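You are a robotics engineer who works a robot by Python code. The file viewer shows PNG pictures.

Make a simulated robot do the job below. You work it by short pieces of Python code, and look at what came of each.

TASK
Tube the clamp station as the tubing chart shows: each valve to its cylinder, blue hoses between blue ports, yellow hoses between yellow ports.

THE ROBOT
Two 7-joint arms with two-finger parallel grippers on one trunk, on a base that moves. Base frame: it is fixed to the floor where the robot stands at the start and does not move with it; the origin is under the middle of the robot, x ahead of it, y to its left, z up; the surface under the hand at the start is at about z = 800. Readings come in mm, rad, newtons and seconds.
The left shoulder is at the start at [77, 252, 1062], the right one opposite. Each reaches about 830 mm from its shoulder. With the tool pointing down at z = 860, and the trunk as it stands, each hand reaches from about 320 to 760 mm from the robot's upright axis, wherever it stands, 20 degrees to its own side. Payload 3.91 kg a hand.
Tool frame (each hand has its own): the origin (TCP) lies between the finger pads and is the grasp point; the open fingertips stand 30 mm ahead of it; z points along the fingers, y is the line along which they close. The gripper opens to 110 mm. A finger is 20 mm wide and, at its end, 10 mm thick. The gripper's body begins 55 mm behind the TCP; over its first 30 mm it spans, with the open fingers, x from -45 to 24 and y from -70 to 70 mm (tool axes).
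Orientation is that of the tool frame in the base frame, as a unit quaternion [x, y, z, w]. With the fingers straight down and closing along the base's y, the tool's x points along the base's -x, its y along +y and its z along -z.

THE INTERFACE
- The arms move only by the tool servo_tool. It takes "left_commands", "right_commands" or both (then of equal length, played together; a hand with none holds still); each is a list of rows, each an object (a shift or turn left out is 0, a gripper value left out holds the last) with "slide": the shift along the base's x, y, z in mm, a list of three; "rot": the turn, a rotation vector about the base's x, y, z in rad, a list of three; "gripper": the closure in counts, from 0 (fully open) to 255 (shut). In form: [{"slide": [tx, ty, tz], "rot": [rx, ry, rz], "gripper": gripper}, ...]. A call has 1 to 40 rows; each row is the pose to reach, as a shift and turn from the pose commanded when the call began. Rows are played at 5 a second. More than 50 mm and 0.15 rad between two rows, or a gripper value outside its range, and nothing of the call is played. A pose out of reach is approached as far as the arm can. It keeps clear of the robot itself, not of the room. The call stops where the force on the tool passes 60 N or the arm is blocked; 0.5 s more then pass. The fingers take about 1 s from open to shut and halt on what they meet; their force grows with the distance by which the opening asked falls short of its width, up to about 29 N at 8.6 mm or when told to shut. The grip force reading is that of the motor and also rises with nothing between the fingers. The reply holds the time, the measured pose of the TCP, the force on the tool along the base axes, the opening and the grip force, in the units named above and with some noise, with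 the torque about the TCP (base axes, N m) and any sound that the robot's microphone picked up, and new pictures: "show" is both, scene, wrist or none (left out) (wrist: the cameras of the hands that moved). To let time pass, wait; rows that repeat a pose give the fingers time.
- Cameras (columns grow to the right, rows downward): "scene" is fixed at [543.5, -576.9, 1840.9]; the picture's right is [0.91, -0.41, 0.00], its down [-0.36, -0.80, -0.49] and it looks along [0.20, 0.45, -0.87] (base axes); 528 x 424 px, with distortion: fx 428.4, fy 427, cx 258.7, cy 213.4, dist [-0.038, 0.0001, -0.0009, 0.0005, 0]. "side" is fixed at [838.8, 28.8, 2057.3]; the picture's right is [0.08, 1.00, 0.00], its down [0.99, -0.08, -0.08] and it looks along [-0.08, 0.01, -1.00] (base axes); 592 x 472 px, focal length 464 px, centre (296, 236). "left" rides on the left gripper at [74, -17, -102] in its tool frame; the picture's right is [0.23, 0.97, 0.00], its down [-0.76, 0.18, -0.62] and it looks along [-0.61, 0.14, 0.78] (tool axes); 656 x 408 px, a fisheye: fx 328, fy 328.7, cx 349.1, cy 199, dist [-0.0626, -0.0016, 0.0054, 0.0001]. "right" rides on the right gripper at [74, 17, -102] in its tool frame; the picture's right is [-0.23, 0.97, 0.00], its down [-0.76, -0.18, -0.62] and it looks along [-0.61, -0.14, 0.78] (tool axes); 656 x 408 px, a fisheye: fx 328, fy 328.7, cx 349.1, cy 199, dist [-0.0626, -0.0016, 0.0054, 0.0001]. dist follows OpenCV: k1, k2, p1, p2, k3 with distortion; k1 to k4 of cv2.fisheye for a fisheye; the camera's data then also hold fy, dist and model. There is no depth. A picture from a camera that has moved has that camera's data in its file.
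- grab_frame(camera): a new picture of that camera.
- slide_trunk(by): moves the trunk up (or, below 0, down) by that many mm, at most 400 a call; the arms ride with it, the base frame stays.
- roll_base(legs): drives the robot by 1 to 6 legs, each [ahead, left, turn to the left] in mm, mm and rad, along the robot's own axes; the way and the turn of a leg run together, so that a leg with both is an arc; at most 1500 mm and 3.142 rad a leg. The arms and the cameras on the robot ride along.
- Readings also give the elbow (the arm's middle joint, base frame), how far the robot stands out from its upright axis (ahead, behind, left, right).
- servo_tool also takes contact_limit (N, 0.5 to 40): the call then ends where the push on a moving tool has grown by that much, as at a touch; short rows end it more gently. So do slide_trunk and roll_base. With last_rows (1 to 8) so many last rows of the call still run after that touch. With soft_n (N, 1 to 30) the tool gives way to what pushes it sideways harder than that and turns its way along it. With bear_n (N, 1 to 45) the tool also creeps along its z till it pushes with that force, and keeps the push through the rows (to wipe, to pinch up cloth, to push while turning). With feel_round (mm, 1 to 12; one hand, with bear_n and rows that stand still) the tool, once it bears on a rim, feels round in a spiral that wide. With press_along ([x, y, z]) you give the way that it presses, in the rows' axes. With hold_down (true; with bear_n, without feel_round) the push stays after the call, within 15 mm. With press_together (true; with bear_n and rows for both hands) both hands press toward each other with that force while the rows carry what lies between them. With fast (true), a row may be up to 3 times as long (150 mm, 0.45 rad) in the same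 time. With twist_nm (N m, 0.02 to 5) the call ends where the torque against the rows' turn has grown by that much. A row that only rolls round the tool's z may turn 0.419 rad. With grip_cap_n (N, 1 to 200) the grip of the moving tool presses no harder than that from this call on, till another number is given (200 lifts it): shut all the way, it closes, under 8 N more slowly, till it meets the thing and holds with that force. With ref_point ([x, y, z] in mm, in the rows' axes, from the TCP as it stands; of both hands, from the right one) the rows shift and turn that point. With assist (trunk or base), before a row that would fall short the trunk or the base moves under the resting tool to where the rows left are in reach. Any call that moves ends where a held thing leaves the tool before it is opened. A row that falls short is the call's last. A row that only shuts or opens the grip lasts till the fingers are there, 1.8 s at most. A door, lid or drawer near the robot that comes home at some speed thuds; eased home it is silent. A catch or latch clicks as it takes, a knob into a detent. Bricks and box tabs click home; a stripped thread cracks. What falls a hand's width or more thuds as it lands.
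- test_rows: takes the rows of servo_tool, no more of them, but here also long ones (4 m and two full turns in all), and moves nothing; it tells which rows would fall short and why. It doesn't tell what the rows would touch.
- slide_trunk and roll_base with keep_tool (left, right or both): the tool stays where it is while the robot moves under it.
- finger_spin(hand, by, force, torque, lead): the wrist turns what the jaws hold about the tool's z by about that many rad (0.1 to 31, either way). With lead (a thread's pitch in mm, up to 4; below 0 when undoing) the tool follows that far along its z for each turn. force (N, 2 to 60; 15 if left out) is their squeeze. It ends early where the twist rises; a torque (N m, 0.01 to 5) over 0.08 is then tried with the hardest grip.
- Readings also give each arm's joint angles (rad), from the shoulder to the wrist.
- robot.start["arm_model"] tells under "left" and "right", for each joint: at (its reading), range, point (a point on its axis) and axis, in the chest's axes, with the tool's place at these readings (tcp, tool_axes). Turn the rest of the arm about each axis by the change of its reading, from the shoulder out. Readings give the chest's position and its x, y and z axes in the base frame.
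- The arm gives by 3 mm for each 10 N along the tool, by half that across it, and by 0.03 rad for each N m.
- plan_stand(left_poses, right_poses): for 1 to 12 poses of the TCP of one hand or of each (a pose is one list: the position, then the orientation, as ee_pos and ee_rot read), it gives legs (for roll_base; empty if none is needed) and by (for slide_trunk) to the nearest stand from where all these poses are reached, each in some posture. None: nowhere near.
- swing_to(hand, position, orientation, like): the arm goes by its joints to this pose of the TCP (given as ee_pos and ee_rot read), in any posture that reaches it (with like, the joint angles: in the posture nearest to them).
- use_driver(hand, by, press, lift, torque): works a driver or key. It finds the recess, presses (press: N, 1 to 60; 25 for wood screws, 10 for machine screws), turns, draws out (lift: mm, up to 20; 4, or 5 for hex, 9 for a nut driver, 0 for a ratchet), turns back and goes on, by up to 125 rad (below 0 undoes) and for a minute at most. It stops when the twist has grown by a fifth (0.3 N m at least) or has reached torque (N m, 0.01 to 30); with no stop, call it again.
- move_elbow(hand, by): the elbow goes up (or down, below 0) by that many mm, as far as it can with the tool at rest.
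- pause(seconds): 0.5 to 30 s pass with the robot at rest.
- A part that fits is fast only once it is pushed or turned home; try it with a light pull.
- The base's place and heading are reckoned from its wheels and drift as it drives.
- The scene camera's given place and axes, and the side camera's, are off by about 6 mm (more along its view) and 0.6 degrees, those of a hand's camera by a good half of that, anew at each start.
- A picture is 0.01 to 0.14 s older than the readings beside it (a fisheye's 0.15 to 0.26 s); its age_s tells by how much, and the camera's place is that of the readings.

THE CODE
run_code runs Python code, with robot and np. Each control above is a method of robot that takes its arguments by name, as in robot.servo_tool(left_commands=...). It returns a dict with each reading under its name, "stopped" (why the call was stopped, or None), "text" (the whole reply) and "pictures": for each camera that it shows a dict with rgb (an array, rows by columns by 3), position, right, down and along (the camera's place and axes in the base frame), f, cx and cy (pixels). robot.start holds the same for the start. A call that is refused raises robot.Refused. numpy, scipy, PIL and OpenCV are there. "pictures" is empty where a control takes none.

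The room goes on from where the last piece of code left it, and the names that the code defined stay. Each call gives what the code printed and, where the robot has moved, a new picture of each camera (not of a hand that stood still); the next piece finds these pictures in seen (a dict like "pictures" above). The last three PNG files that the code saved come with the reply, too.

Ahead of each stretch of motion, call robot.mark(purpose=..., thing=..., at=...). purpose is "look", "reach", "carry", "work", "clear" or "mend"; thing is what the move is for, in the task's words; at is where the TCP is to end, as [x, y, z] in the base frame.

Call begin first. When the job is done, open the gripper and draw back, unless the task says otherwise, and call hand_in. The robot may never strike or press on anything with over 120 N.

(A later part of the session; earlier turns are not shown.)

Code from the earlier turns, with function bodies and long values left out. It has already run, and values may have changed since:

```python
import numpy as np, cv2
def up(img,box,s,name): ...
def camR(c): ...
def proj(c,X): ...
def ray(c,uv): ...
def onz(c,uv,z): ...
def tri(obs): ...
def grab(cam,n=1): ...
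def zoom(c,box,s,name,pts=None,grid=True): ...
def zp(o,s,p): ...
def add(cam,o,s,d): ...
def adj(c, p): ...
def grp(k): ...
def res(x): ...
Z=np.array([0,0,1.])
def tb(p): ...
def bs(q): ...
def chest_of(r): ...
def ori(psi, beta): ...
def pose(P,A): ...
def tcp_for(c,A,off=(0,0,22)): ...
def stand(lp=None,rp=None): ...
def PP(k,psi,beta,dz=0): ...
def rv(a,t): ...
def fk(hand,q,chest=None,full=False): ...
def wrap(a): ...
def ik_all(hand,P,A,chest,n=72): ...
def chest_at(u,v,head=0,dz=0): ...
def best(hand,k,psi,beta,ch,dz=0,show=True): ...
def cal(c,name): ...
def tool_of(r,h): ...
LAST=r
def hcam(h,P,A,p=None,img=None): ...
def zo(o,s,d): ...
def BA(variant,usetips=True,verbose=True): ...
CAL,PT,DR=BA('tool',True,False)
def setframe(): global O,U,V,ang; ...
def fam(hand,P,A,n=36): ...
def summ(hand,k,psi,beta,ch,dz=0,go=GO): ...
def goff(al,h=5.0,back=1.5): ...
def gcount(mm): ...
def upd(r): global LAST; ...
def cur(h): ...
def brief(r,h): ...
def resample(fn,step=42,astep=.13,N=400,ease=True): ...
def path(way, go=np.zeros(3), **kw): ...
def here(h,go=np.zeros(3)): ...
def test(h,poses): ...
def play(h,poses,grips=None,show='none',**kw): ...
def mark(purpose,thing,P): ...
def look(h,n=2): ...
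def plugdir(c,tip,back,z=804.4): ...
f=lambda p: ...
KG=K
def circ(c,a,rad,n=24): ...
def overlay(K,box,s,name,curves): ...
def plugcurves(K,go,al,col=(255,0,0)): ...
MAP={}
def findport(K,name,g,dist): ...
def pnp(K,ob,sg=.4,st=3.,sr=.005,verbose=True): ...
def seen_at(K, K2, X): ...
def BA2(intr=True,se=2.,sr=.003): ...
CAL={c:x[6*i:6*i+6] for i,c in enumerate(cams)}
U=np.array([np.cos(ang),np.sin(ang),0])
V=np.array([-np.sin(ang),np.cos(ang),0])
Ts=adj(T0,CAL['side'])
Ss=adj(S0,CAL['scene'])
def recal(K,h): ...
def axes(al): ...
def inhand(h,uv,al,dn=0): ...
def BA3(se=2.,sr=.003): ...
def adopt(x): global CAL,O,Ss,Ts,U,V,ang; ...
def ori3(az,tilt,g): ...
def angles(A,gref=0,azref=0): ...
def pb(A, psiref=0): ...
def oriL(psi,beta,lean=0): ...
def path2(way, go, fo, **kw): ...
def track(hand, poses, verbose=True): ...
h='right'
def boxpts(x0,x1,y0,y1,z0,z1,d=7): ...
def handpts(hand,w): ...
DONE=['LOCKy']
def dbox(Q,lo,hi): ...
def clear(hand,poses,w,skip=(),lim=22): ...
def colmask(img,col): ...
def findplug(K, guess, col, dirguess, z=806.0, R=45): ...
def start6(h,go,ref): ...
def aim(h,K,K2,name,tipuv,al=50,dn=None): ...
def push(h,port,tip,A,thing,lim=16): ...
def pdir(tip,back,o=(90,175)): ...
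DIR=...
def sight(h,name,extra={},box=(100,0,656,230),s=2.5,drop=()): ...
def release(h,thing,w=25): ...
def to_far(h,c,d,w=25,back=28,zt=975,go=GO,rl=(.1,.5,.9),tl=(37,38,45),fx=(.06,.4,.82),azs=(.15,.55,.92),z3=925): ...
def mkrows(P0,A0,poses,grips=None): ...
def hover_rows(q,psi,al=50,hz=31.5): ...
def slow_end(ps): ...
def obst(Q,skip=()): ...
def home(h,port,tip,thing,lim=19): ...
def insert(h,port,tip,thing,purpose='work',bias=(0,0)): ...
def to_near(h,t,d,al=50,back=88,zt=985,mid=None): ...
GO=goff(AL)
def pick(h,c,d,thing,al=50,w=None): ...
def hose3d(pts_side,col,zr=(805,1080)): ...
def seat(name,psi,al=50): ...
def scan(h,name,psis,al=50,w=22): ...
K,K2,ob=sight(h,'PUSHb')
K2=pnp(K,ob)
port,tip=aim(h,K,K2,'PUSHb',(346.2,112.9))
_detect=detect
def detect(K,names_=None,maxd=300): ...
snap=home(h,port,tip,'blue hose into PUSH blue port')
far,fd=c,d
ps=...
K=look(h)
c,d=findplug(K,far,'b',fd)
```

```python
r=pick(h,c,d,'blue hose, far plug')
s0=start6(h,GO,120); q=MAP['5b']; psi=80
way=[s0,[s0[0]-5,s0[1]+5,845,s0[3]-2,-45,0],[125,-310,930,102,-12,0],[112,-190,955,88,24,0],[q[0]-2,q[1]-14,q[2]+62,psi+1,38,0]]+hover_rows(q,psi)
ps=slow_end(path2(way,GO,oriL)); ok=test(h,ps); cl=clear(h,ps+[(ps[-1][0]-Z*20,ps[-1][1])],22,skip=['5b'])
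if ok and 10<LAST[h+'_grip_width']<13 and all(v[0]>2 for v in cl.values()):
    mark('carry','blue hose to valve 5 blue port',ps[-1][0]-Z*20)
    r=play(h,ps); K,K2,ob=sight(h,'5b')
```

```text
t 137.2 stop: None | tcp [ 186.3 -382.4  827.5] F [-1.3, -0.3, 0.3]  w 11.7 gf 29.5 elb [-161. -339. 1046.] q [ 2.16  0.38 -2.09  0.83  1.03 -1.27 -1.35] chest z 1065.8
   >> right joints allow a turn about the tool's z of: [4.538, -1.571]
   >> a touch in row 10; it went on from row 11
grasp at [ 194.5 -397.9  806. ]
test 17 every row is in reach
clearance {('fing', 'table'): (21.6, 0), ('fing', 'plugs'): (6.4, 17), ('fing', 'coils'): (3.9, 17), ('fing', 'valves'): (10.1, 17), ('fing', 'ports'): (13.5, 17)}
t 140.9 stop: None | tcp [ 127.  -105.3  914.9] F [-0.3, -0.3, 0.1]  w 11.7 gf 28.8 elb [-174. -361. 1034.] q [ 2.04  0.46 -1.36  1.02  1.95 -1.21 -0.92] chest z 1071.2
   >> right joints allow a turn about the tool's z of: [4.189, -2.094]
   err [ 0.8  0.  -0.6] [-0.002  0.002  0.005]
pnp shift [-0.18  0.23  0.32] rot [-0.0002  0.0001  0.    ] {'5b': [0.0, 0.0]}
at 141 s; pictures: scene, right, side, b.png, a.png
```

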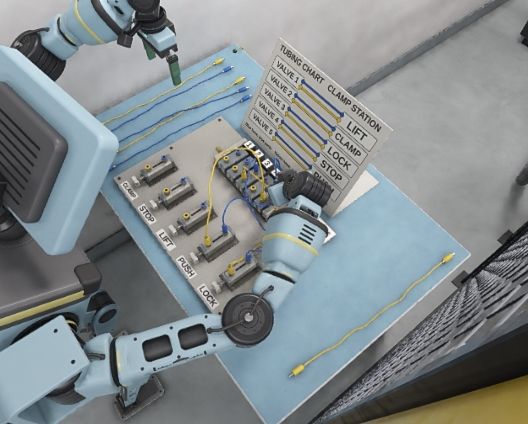

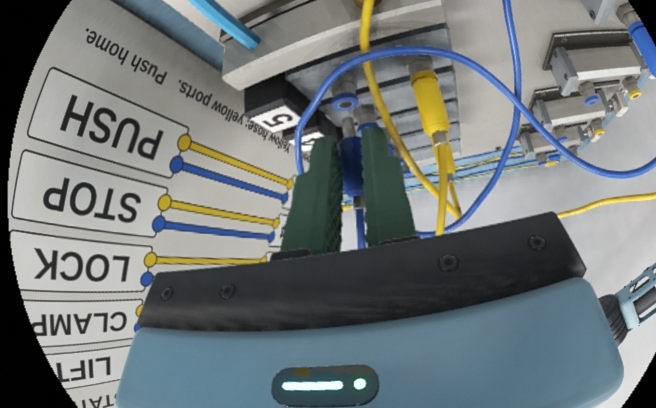

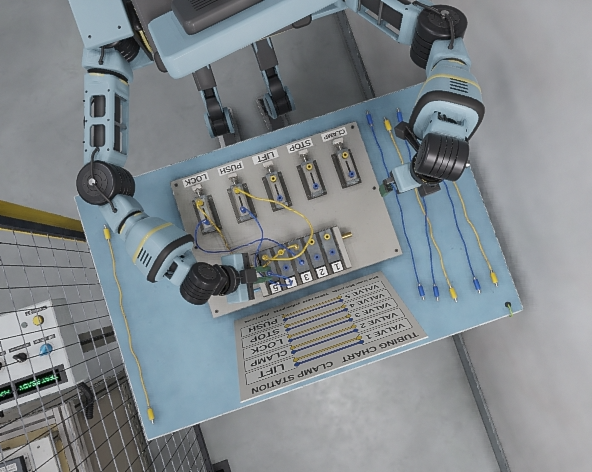

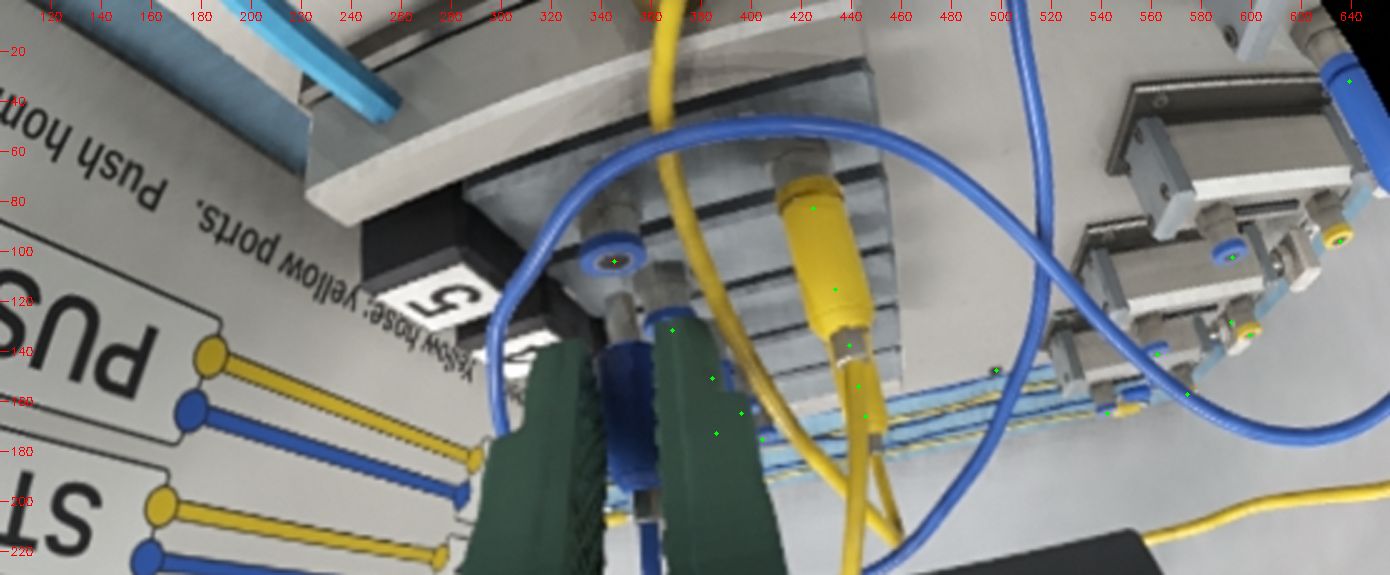

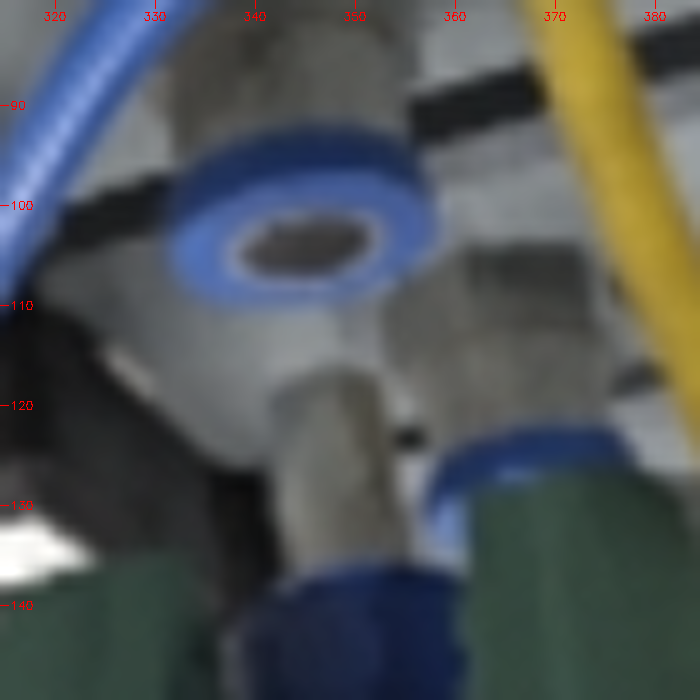

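```python
ob.update(zo((100,0),2.5,{'LIFTb':(1231,256),'LIFTy':(1339,240),'STOPy':(1248,334),'sml':(996,370)})); K2=pnp(K,ob)
port,tip=aim(h,K,K2,'5b',(347.3,119.0))
def insert(h,port,tip,thing,purpose='work',bias=(0,0)):
    A=cur(h)[1]; p0=here(h,tip)[0]; H=p0[2]-port[2]; tg=port+U*bias[0]+V*bias[1]
    zs=([max(H-1.5,2.5),max(H-3,2)] if H>2 else [H+1.5,H+1.5])+[1.5,-1,-3.5,-6,-8.5]
    ps=[(tcp_for(tg+Z*d,A,tip),A) for d in zs]
    mark(purpose,thing,tcp_for(port-Z*12,A,tip))
    r=upd(robot.servo_tool(**{h+'_commands':mkrows(*cur(h),ps)},contact_limit=9)); brief(r,h)
    d=tb(here(h,tip)[0])-tb(port); print('tip - port',d.round(2)); snap=False
    if d[2]<-2.5: snap=home(h,port,tip,thing)
    K=look(h,2); zoom(K,(300,80,400,170),7,'a.png'); print('SNAP',snap); return snap,K
if np.abs(tb(K2['position'])-tb(K['position'])).max()<4:
    snap,K=insert(h,port,tip,'blue hose into valve 5 blue port')
```

```text
pnp shift [-0.44 -0.38  0.78] rot [ 0.0002 -0.0007  0.0008] {'5b': [0.0, -0.0], 'LIFTb': [-0.0, 0.2], 'LIFTy': [-0.1, -0.1], 'STOPy': [0.5, -0.0], 'sml': [-0.2, -0.0]}
tip in tool [ 9.12  0.07 45.23] tip - port [ 0.2  -0.03  8.67]
t 142.6 stop: None | tcp [ 125.5 -104.7  902.2] F [0.5, 3.3, 5.2]  w 11.7 gf 28.4 elb [-172. -364. 1029.] q [ 2.01  0.46 -1.36  1.02  1.95 -1.19 -0.94] chest z 1071.7
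   >> right joints allow a turn about the tool's z of: [4.189, -2.094]
tip - port [-1.02  1.03 -3.74]
t 144.4 stop: stopped in row 7 (right hand): the force on the tool changed by as much as was asked; the commanded pose now lies on the row's line, as far along as the tool got | tcp [ 126.1 -103.5  896.5] F [-1.3, 1.6, 2.8]  w 11.7 gf 29.1 elb [-170. -358. 1022.] q [ 2.    0.46 -1.34  1.01  1.94 -1.19 -0.95] chest z 1071.6
   >> right joints allow a turn about the tool's z of: [4.189, -2.094]
   >> heard: snap
   >> stopped in row 7 (right hand): the force on the tool changed by as much as was asked; the commanded pose now lies on the row's line, as far along as the tool got
tip - port [-0.71  2.46 -9.39]
SNAP True
at 144 s; pictures: scene, right, side, a.png
```

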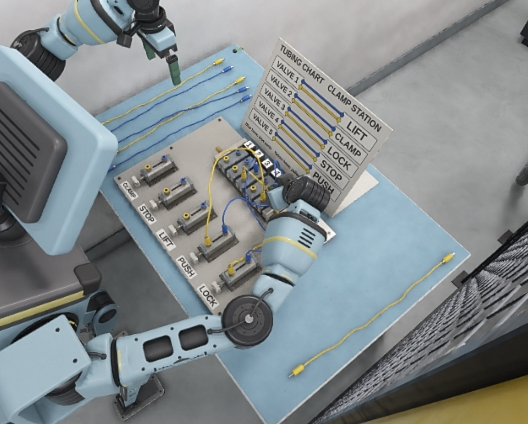

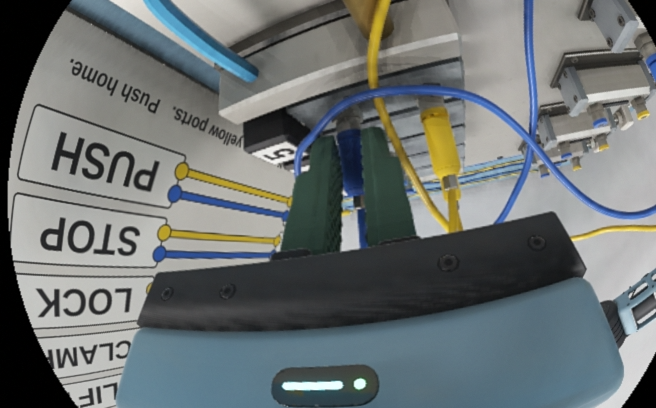

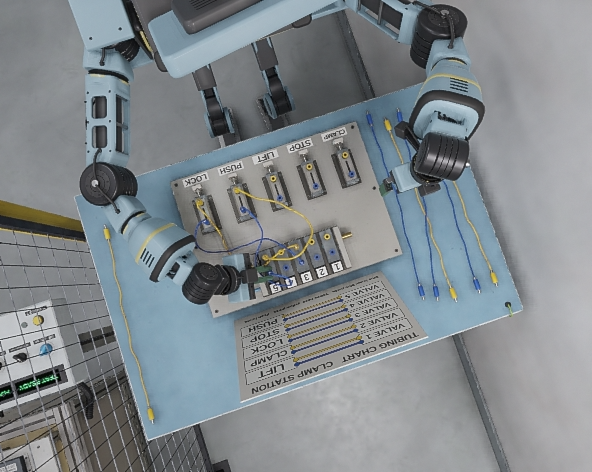

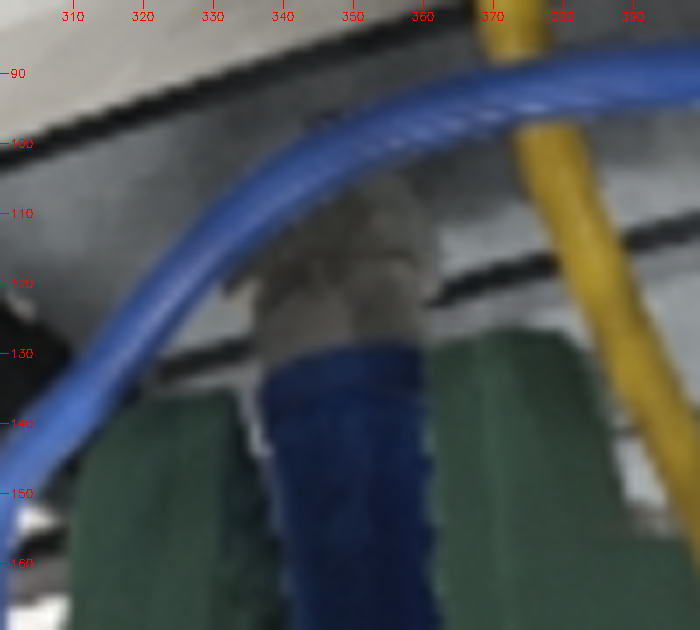

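```python
DONE.append('5b')
t=tb(PT['R5n']); d=DIR['R5n']-180
for al in (48,46,44):
    ps=to_near(h,t,d,al=al,back=90,zt=990); ok=test(h,ps+[(ps[-1][0]-Z*32,ps[-1][1])])
    if ok: break
print(al); track(h,ps); cl=clear(h,ps,22,skip=['5b'],lim=40)
# the post, from the first grasp picture and the side camera
KGr=recal(KG,'right')
for p in [(2,201),(80,223),(2,229),(84,241)]:
    print(p,[tb(onz(Ts,p,z)[0]).round(0).tolist() for z in (600,800,1000,1200)])
for p in [(528,375),(450,405),(528,328),(380,395)]:
    print(p,[tb(onz(Ss,p,z)[0]).round(0).tolist() for z in (600,1000,1400,1600)])
```

```text
test 21 every row is in reach
48
0: elb [-175. -370. 1026.] mg 0.76 jump 0.06 q [ 2.   0.5 -1.3  1.   1.9 -1.2 -0.9]
3: elb [-205. -430. 1055.] mg 0.60 jump 0.18 q [ 2.1  0.7 -1.2  1.3  1.8 -1.4 -0.7]
6: elb [-231. -464. 1068.] mg 0.43 jump 0.13 q [ 2.1  0.8 -1.1  1.5  1.6 -1.6 -0.2]
9: elb [-245. -479. 1073.] mg 0.16 jump 0.09 q [ 2.1  0.9 -1.2  1.6  1.6 -1.8  0. ]
12: elb [-267. -491. 1124.] mg 0.11 jump 0.18 q [ 2.4  0.9 -1.7  1.5  1.8 -1.9  0.2]
15: elb [-272. -483. 1162.] mg 0.11 jump 0.18 q [ 2.7  0.9 -2.2  1.4  2.  -1.9  0.2]
18: elb [-244. -469. 1125.] mg 0.08 jump 0.11 q [ 2.5  0.8 -2.5  1.1  2.2 -1.9  0.1]
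19: elb [-238. -467. 1110.] mg 0.08 jump 0.07 q [ 2.4  0.8 -2.5  1.1  2.2 -1.9  0.1]
clearance {('fing', 'valves'): (28.6, 0), ('fing', 'coils'): (19.4, 0), ('fing', 'ports'): (25.9, 0), ('fing', 'plugs'): (12.8, 0), ('body', 'fence'): (15.6, 19), ('wrist', 'fence'): (20.0, 19), ('fing', 'table'): (28.6, 19)}
(2, 201) [[-359.0, -827.0, 600.0], [-289.0, -719.0, 800.0], [-220.0, -610.0, 1000.0], [-150.0, -502.0, 1200.0]]
(80, 223) [[-213.0, -615.0, 600.0], [-164.0, -535.0, 800.0], [-114.0, -456.0, 1000.0], [-64.0, -377.0, 1200.0]]
(2, 229) [[-273.0, -852.0, 600.0], [-215.0, -740.0, 800.0], [-157.0, -628.0, 1000.0], [-99.0, -516.0, 1200.0]]
(84, 241) [[-155.0, -619.0, 600.0], [-113.0, -539.0, 800.0], [-72.0, -459.0, 1000.0], [-30.0, -379.0, 1200.0]]
(528, 375) [[411.0, -866.0, 600.0], [189.0, -766.0, 1000.0], [-34.0, -666.0, 1400.0], [-145.0, -616.0, 1600.0]]
(450, 405) [[181.0, -780.0, 600.0], [33.0, -708.0, 1000.0], [-116.0, -636.0, 1400.0], [-190.0, -599.0, 1600.0]]
(528, 328) [[522.0, -786.0, 600.0], [264.0, -712.0, 1000.0], [6.0, -638.0, 1400.0], [-123.0, -601.0, 1600.0]]
(380, 395) [[52.0, -644.0, 600.0], [-55.0, -616.0, 1000.0], [-162.0, -587.0, 1400.0], [-215.0, -573.0, 1600.0]]
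at 144 s; pictures: scene, side
```

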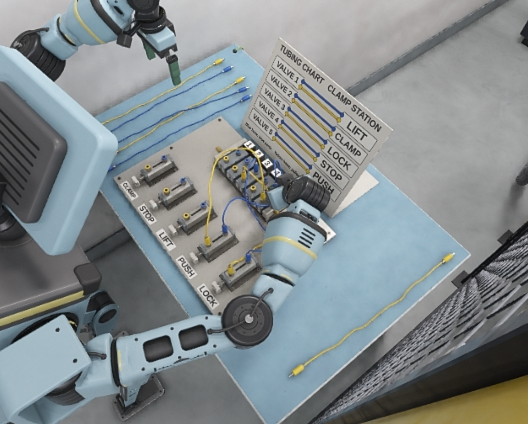

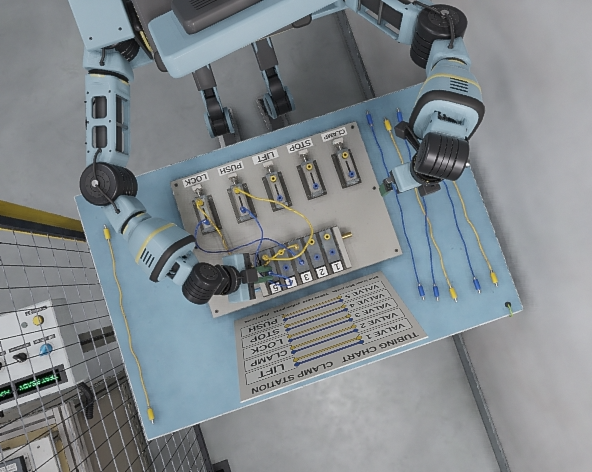

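```python
ALR=48
release(h,'blue hose in valve 5 blue port',22)
mark('reach','yellow hose, near plug',ps[-1][0]-Z*28)
r=play(h,ps,[None]*8+[gcount(27)]*(len(ps)-8))
K=look(h); cR,dR=findplug(K,t,'y',180); zoom(K,(250,60,470,280),4,'a.png',proj(K,[bs(cR)]))
T=adj(grab('side',3),CAL['side']); S=adj(grab('scene',3),CAL['scene']); zoom(T,(170,150,370,310),5.5,'b.png'); zoom(S,(170,120,320,290),6,'c.png')
```

```text
t 149.6 stop: None | tcp [ -96.1 -471.9  856.4] F [0.6, -0.6, -0.4]  w 27.6 gf 0.1 elb [-248. -479. 1085.] q [ 2.33  0.86 -2.24  1.06  2.07 -2.02  0.14] chest z 1071.8
   >> right joints allow a turn about the tool's z of: [2.967, -3.142]
   err [1.2 1.8 0.3] [-0.001  0.    -0.005]
plug at [-115.7 -471.7] dir 177.3 / 176.8 len 30.3 wid 13.4
at 150 s; pictures: scene, right, side, a.png, b.png, c.png
```

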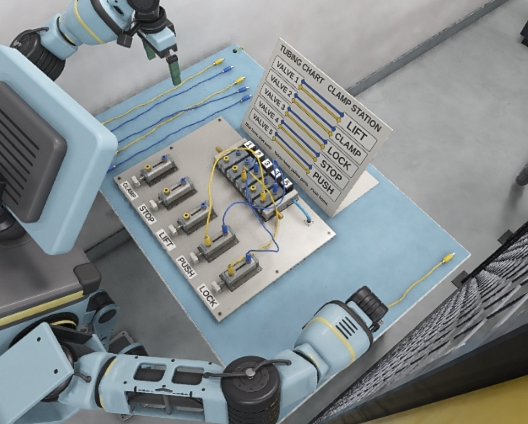

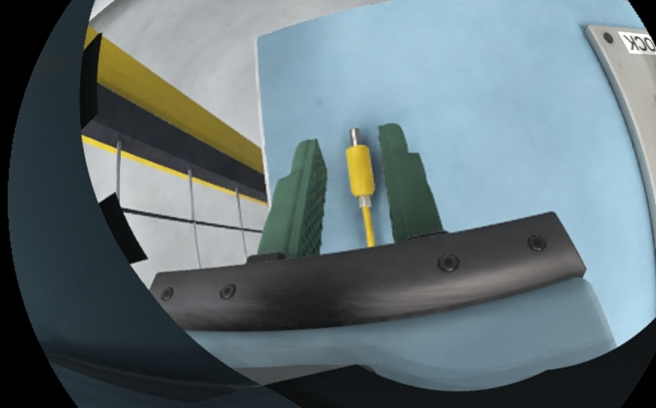

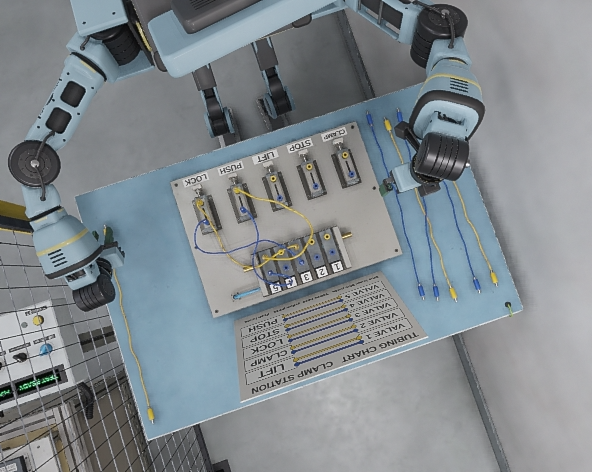

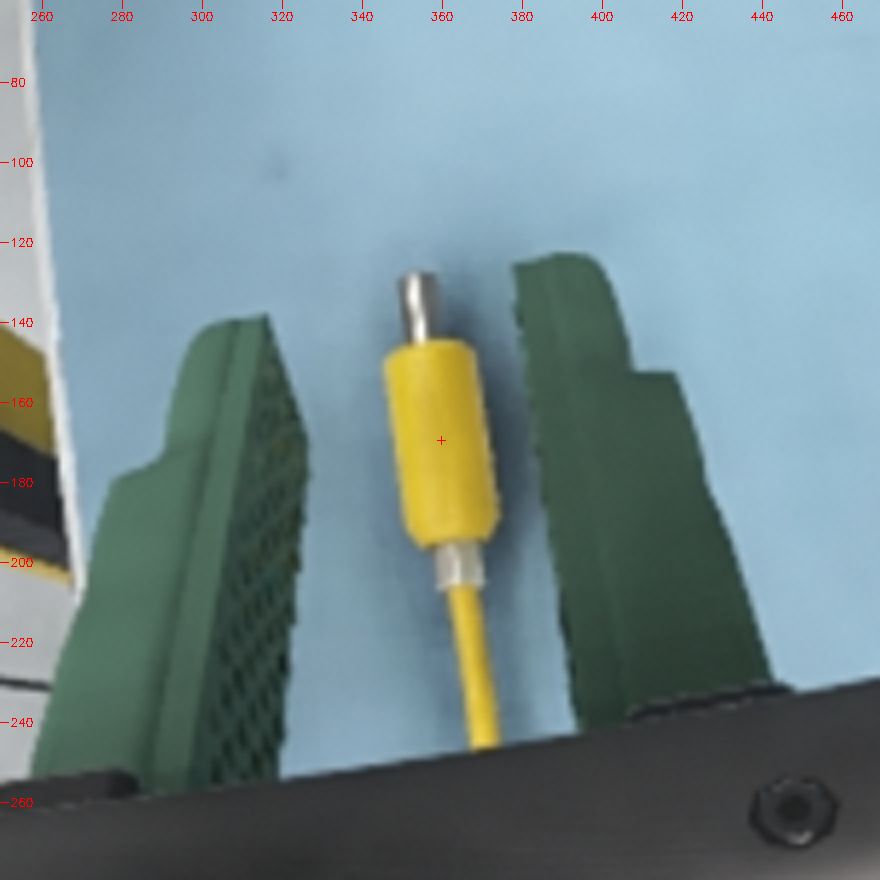

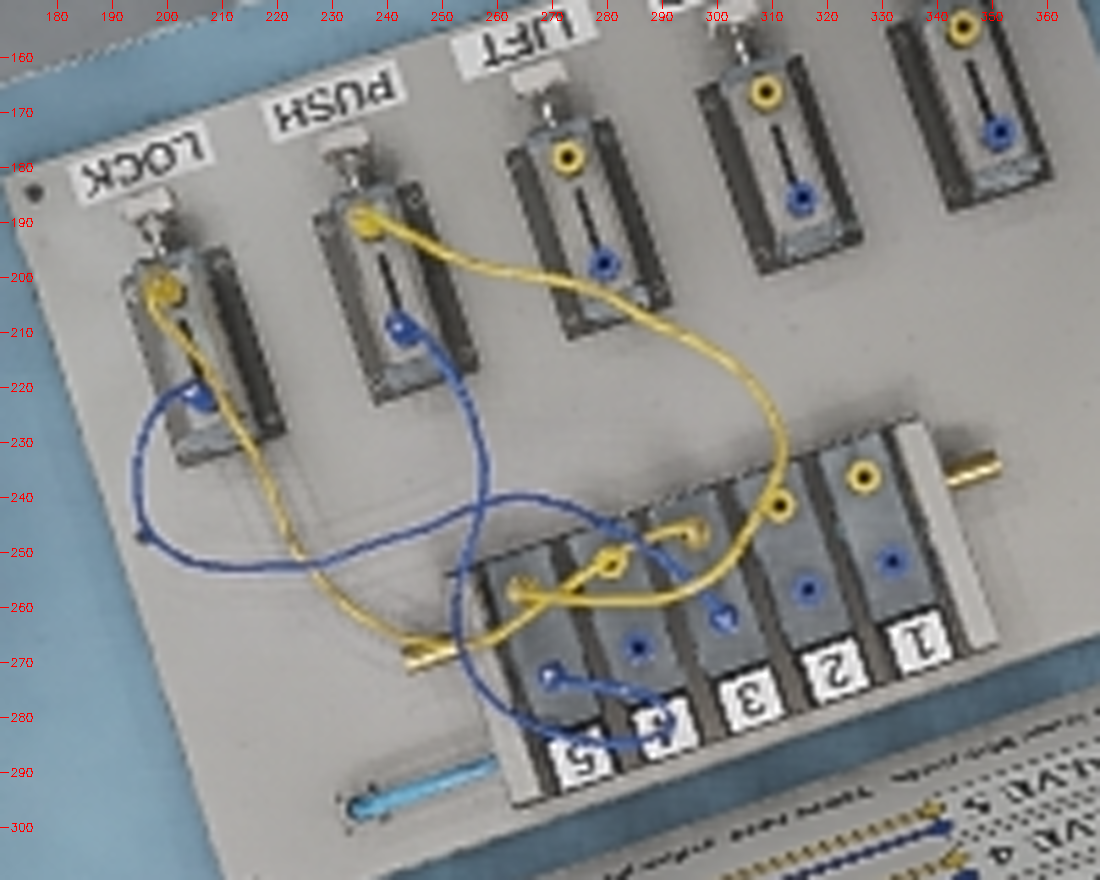

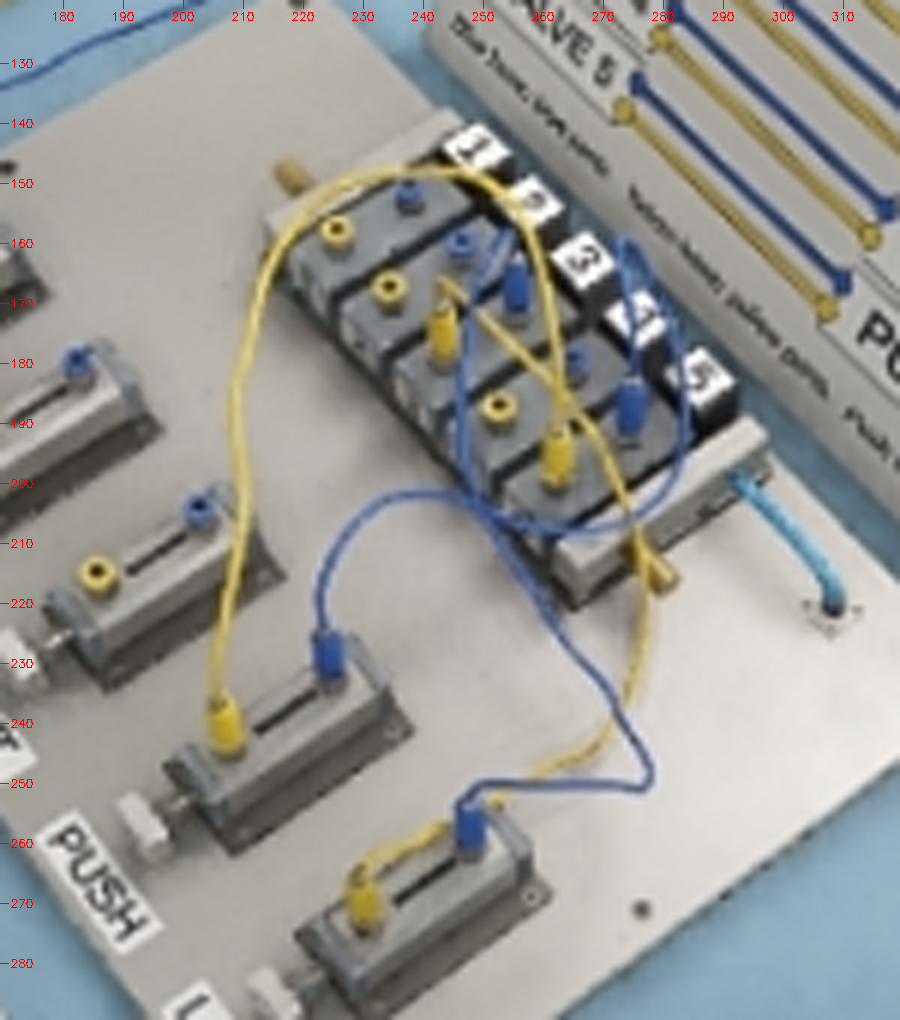

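```python
AL=48; GO=goff(AL)
r=pick(h,cR,dR,'yellow hose, near plug',al=AL)
s0=start6(h,GO,0); q=MAP['LIFTy']; psi=0
way=[s0,[s0[0]-10,s0[1]+4,842,s0[3],-43,0],[-170,-400,925,-3,-20,0],[-150,-230,1005,-6,10,0],[q[0]-22,q[1]-50,q[2]+135,-2,30,0],[q[0]-4,q[1]-3,q[2]+70,psi,40,0]]+hover_rows(q,psi,al=AL,hz=32)
ps=slow_end(path2(way,GO,oriL)); track(h,ps); ok=test(h,ps); cl=clear(h,ps+[(ps[-1][0]-Z*20,ps[-1][1])],25,skip=['LIFTy'])
```

```text
t 152.6 stop: None | tcp [-100.9 -474.7  827.7] F [0.2, 0.4, 0.2]  w 11.5 gf 29.1 elb [-245. -478. 1072.] q [ 2.26  0.86 -2.23  1.05  2.06 -1.97  0.13] chest z 1071.8
   >> right joints allow a turn about the tool's z of: [2.967, -3.142]
   >> a touch in row 9; it went on from row 11
grasp at [-117.9 -473.9  805.6]
0: elb [-255. -483. 1107.] mg 0.11 jump 0.19 q [ 2.4  0.9 -2.4  1.2  2.1 -1.9  0.1]
3: elb [-364. -550. 1120.] mg 0.13 jump 0.28 q [ 2.7  1.3 -2.1  1.8  2.  -1.9  0.6]
6: elb [-359. -542. 1145.] mg 0.16 jump 0.13 q [ 2.8  1.2 -1.9  2.1  2.  -1.7  1. ]
9: elb [-293. -483. 1195.] mg 0.19 jump 0.13 q [ 2.8  0.9 -1.7  2.3  1.8 -1.6  1.5]
12: elb [-228. -369. 1236.] mg 0.21 jump 0.13 q [ 2.8  0.5 -1.7  2.2  1.6 -1.5  1.8]
15: elb [-186. -268. 1212.] mg 0.28 jump 0.17 q [ 2.6  0.2 -1.9  2.2  1.1 -1.4  2.1]
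17: elb [-179. -263. 1197.] mg 0.28 jump 0.01 q [ 2.6  0.2 -2.   2.2  1.1 -1.4  2.2]
test 18 every row is in reach
clearance {('fing', 'table'): (21.6, 0), ('body', 'fence'): (14.8, 0), ('wrist', 'fence'): (18.8, 0), ('fing', 'cyl'): (14.7, 18)}
at 153 s; pictures: scene, right, side, a.png
```

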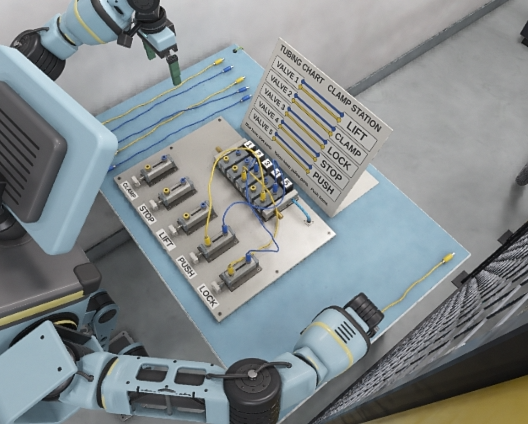

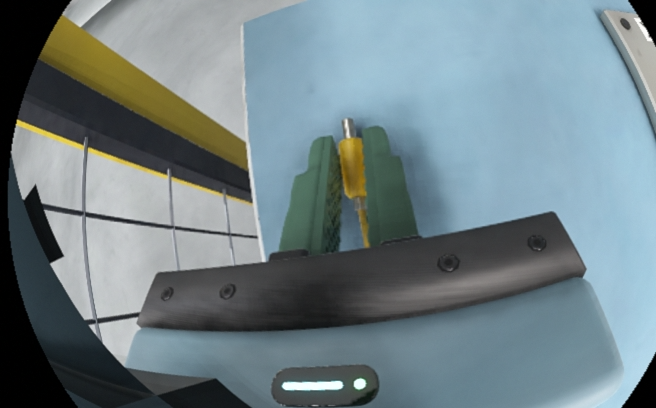

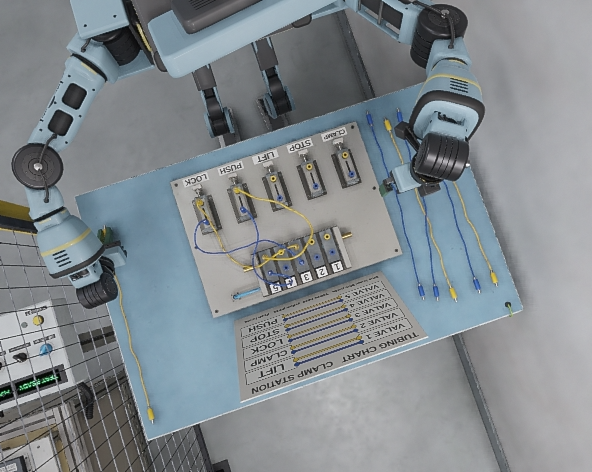

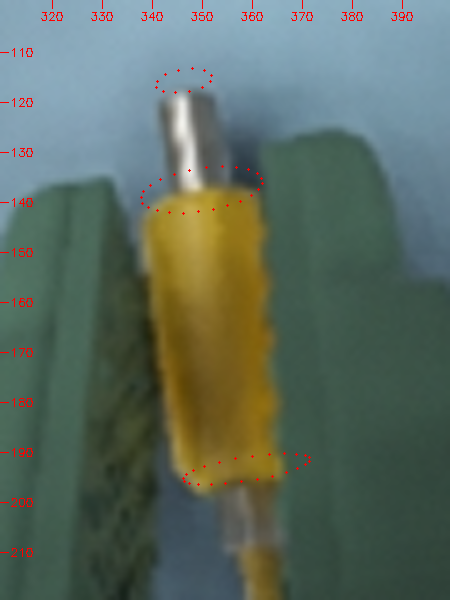

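```python
mark('carry','yellow hose to LIFT yellow port',ps[-1][0]-Z*20)
r=play(h,ps); K,K2,ob=sight(h,'LIFTy')
```

```text
t 156.7 stop: None | tcp [-125.3   -0.1  911.9] F [-0.6, 0.3, -0.9]  w 11.5 gf 28.9 elb [-168. -277. 1165.] q [ 2.48  0.2  -1.87  2.24  1.04 -1.53  2.12] chest z 1071.6
   >> right joints allow a turn about the tool's z of: [1.222, -5.236]
   err [-1.2 -0.4  0.2] [0.002 0.002 0.001]
pnp shift [ 0.44 -1.14 -0.95] rot [0.0005 0.0008 0.0006] {'CLAMPy': [0.1, -0.0], 'STOPy': [-0.1, 0.0], 'LIFTy': [0.0, -0.0]}
at 157 s; pictures: scene, right, side, b.png, a.png
```

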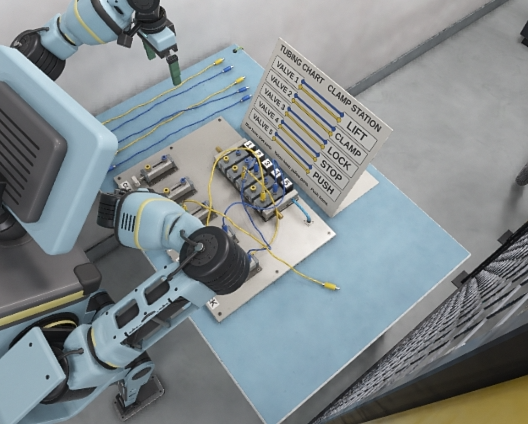

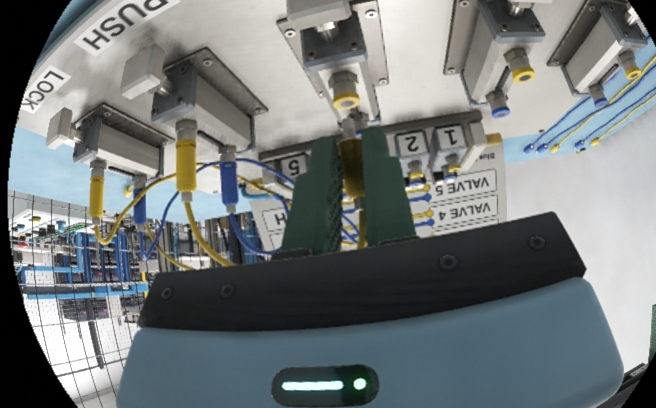

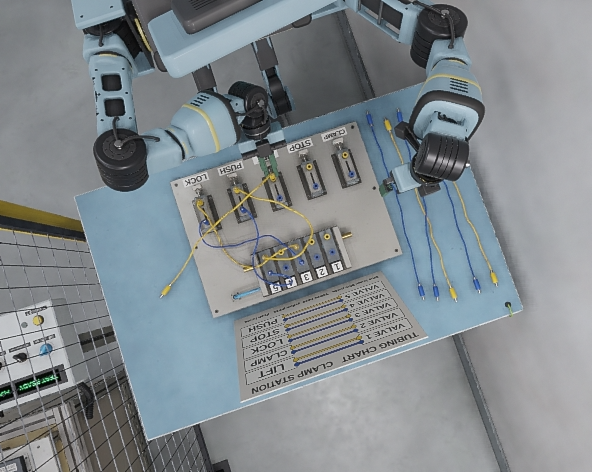

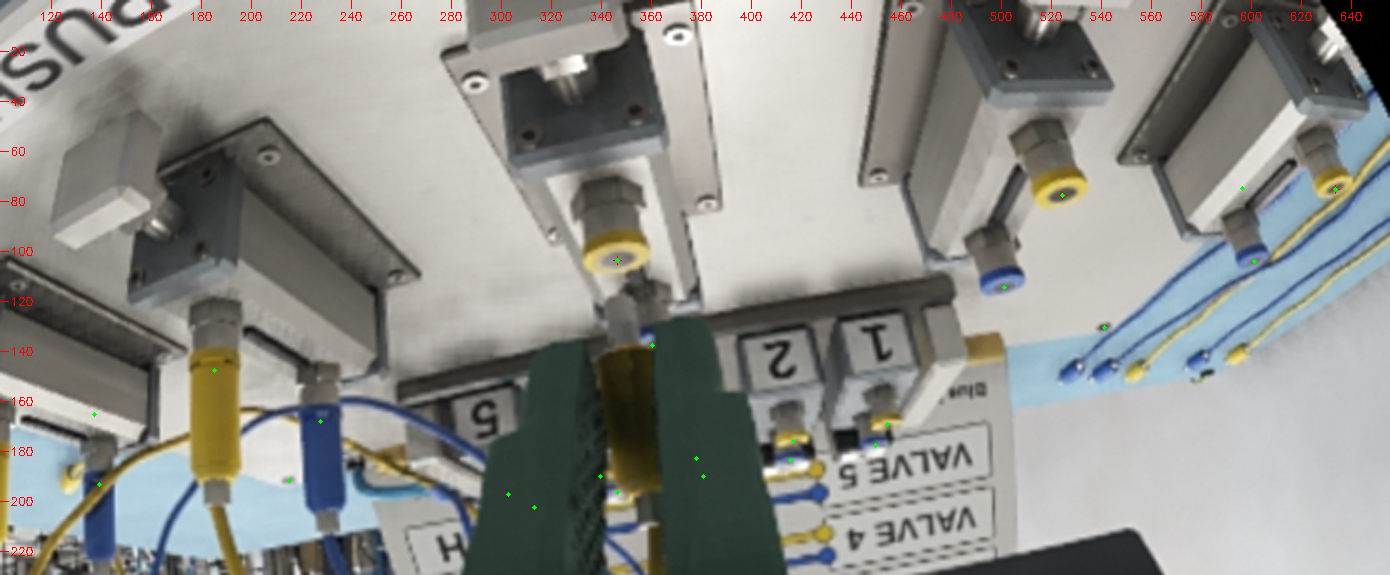

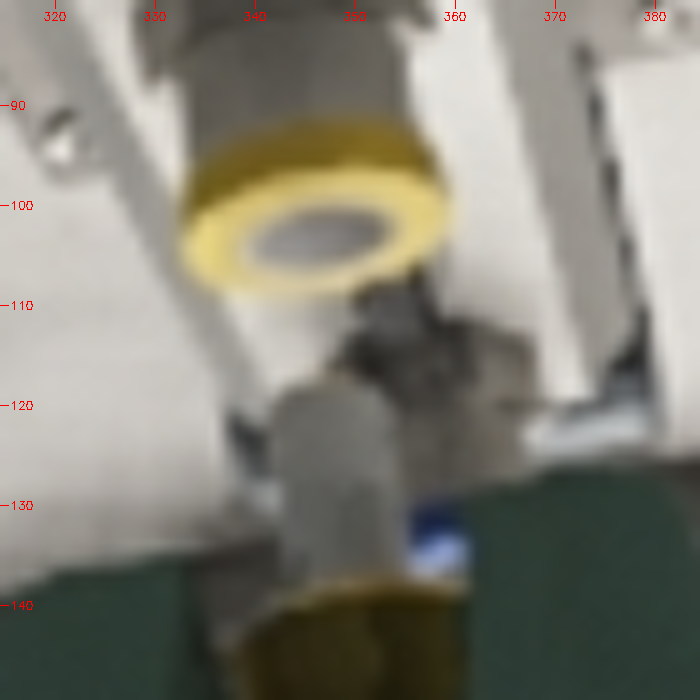

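```python
ob.update(zo((100,0),2.5,{'STOPb':(1003,287),'sfl':(1104,327),'sfr':(288,480),'PUSHy':(214,370)})); K2=pnp(K,ob)
port,tip=aim(h,K,K2,'LIFTy',(347.6,120.0),al=AL)
snap,K=insert(h,port,tip,'yellow hose into LIFT yellow port')
T=adj(grab('side',4),CAL['side']); c,d=findplug(T,tb(onz(T,(166,290),806)[0]),'y',-50); zoom(T,(140,160,340,330),5,'b.png',proj(T,bs(c)))
```

```text
pnp shift [ 0.49 -1.26 -0.99] rot [0.0005 0.0016 0.0006] {'CLAMPy': [0.1, 0.0], 'STOPy': [-0.2, 0.0], 'LIFTy': [0.0, -0.1], 'STOPb': [0.2, -0.0], 'sfl': [-0.2, 0.0], 'sfr': [0.2, -0.0], 'PUSHy': [-0.1, 0.0]}
tip in tool [ 9.1   0.22 43.97] tip - port [-0.16 -0.74  9.34]
t 159.2 stop: None | tcp [-125.1    0.5  895.7] F [1.2, -1.1, 5.9]  w 11.5 gf 29.0 elb [-164. -269. 1155.] q [ 2.45  0.18 -1.9   2.23  1.   -1.53  2.15] chest z 1071.7
   >> right joints allow a turn about the tool's z of: [1.222, -2.793]
tip - port [ 0.19 -0.01 -6.75]
t 160.9 stop: stopped in row 6 (right hand): the force on the tool changed by as much as was asked; the commanded pose now lies on the row's line, as far along as the tool got | tcp [-125.9    1.1  890.4] F [-0.6, -3.1, 3.8]  w 11.5 gf 28.5 elb [-162. -266. 1145.] q [ 2.43  0.17 -1.91  2.23  0.98 -1.55  2.16] chest z 1071.6
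   >> right joints allow a turn about the tool's z of: [1.222, -2.793]
   >> heard: snap
   >> stopped in row 6 (right hand): the force on the tool changed by as much as was asked; the commanded pose now lies on the row's line, as far along as the tool got
tip - port [ -0.22   0.33 -11.83]
SNAP True
plug at [  85.4 -365.2] dir -60.9 / -60.0 len 27.5 wid 13.0
at 161 s; pictures: scene, right, side, a.png, b.png
```

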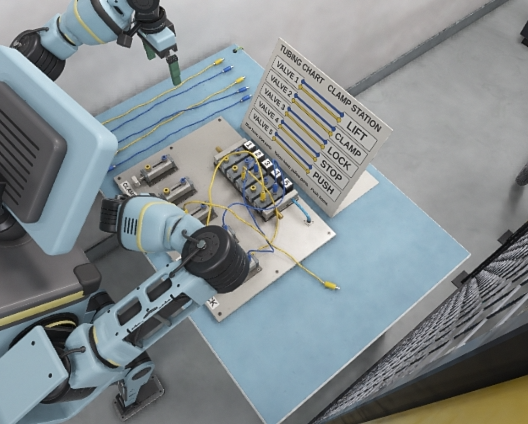

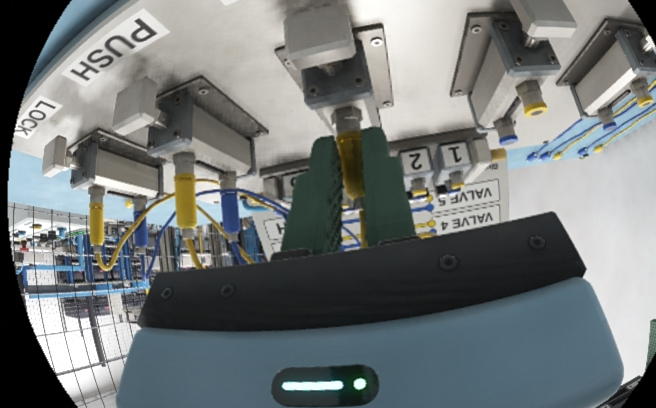

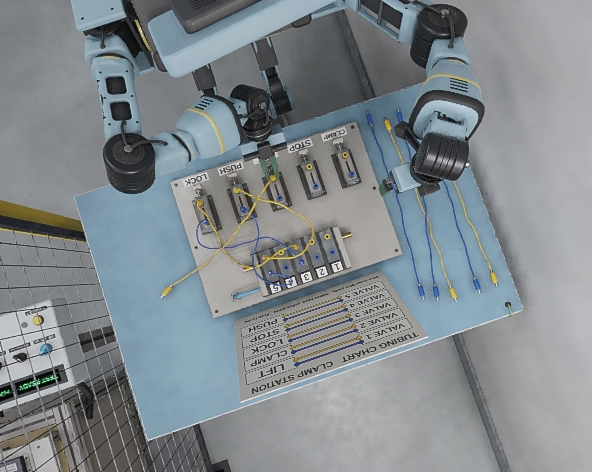

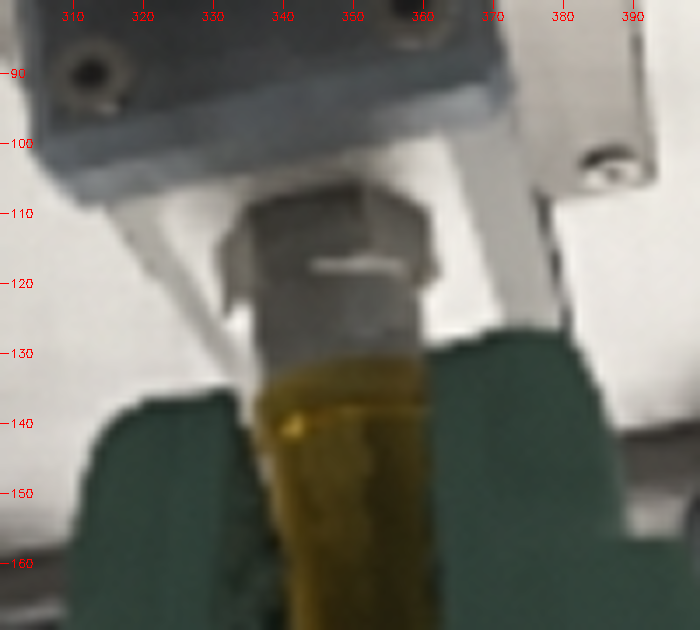

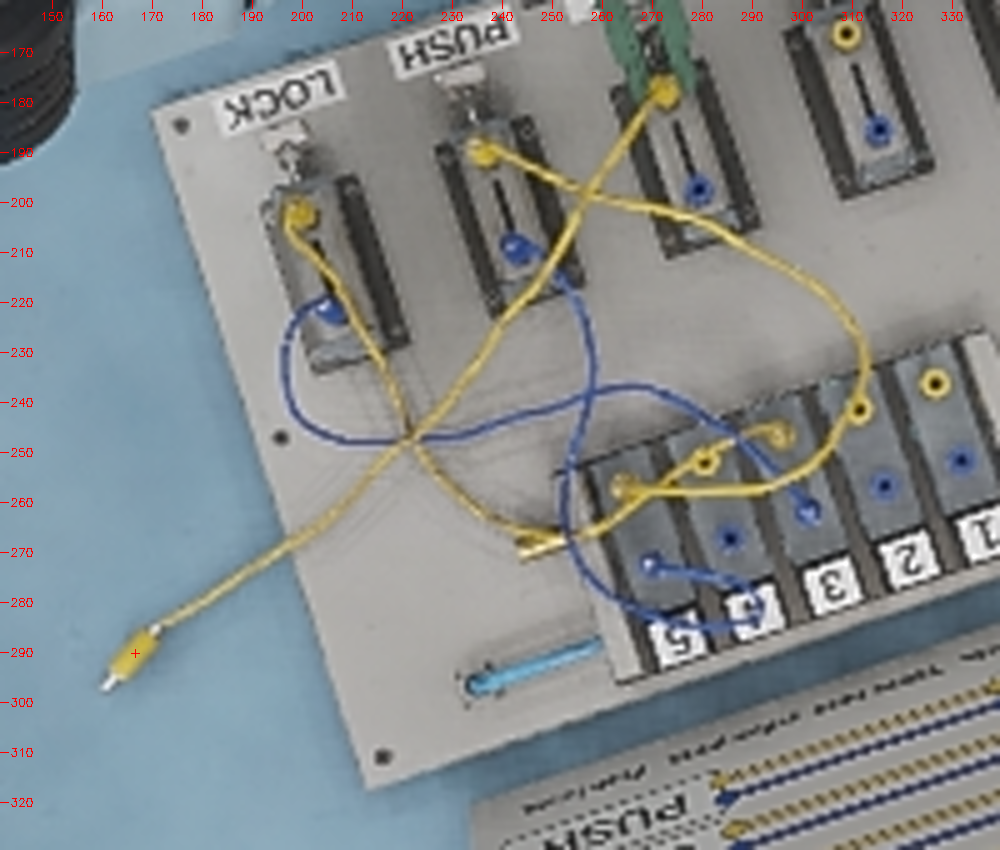

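```python
DONE.append('LIFTy'); far,fd=c,d
def to_far(h,c,d,al=50,go0=None,back=28,zt=975,rl=(.1,.5,.9),tl=(37,38,45),fx=(.06,.4,.82),azs=(.15,.55,.92),z3=925):
    s=1 if h=='right' else -1; go=goff(al)
    p0,A0=here(h,go); t0=tb(p0); a0=np.array(angles(A0)); bk=tb(p0-A0[:,2]*back+Z*6); g1=-180*s
    f=lambda x:bk[:2]+(np.array(c[:2])-bk[:2])*x
    az=lambda x:a0[0]+(d-a0[0])*x
    way=[[*t0,*a0],[*bk,a0[0],a0[1]-1,a0[2]]]+[[*f(fx[i]),z,az(azs[i]),tl[i],g1*rl[i]] for i,z in enumerate((zt-22,zt,z3))]+[[c[0],c[1],834,d,al,g1]]
    return path2(way,go,ori3)
for al in (50,46):
    ps=to_far(h,far,fd,al=al,zt=1010,z3=955,tl=(35,32,40),fx=(.04,.42,.88)); ok=test(h,ps); cl=clear(h,ps+[(ps[-1][0]-Z*28,ps[-1][1])],26,skip=['LIFTy'],lim=40)
track(h,ps)
scan(h,'1y',(0,20,35,50),al=47)
```

```text
test 23 every row is in reach
clearance {('fing', 'cyl'): (30.0, 0), ('fing', 'table'): (0.5, 23), ('body', 'plugs'): (39.5, 23), ('wrist', 'plugs'): (14.1, 23), ('body', 'table'): (28.4, 23), ('body', 'plate'): (17.4, 23), ('body', 'cyl'): (28.9, 23), ('wrist', 'ports'): (39.6, 23)}
test 23 every row is in reach
clearance {('fing', 'cyl'): (29.9, 0), ('fing', 'table'): (0.6, 23), ('body', 'table'): (34.4, 23), ('body', 'plate'): (23.4, 23), ('wrist', 'plugs'): (26.5, 23)}
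0: elb [-162. -271. 1146.] mg 0.25 jump 0.08 q [ 2.4  0.2 -1.8  2.3  1.  -1.6  2.1]
3: elb [-178. -297. 1185.] mg 0.26 jump 0.17 q [ 2.5  0.3 -1.6  2.1  1.4 -1.7  1.7]
6: elb [-198. -332. 1211.] mg 0.31 jump 0.18 q [ 2.6  0.4 -1.7  2.1  1.5 -1.7  1.2]
9: elb [-208. -377. 1195.] mg 0.25 jump 0.18 q [ 2.6  0.5 -1.7  2.   1.5 -1.8  0.6]
12: elb [-230. -403. 1209.] mg 0.27 jump 0.18 q [ 2.7  0.6 -1.8  1.9  1.5 -1.7  0.1]
15: elb [-240. -417. 1210.] mg 0.23 jump 0.16 q [ 2.7  0.6 -2.   1.8  1.4 -1.6 -0.4]
18: elb [-233. -420. 1195.] mg 0.28 jump 0.14 q [ 2.7  0.6 -2.2  1.7  1.3 -1.5 -0.9]
21: elb [-203. -395. 1162.] mg 0.16 jump 0.10 q [ 2.6  0.5 -2.4  1.6  1.2 -1.3 -1. ]
22: elb [-198. -393. 1150.] mg 0.16 jump 0.04 q [ 2.5  0.5 -2.4  1.6  1.2 -1.3 -1. ]
0 clearance {('fing', 'valves'): (10.3, 0), ('fing', 'ports'): (15.1, 0)}
      ik 15 mg 0.41 elbow v [114, 211]
20 clearance {('fing', 'valves'): (10.3, 0), ('fing', 'ports'): (11.9, 0)}
      ik 16 mg 0.56 elbow v [108, 261]
35 clearance {('fing', 'valves'): (10.3, 0), ('fing', 'ports'): (11.0, 0)}
      ik 18 mg 0.64 elbow v [108, 288]
50 clearance {('fing', 'valves'): (10.3, 0), ('fing', 'ports'): (12.5, 0), ('fing', 'plugs'): (25.0, 0), ('body', 'plugs'): (21.4, 0)}
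      ik 17 mg 0.69 elbow v [133, 304]
at 161 s; pictures: scene, side
```

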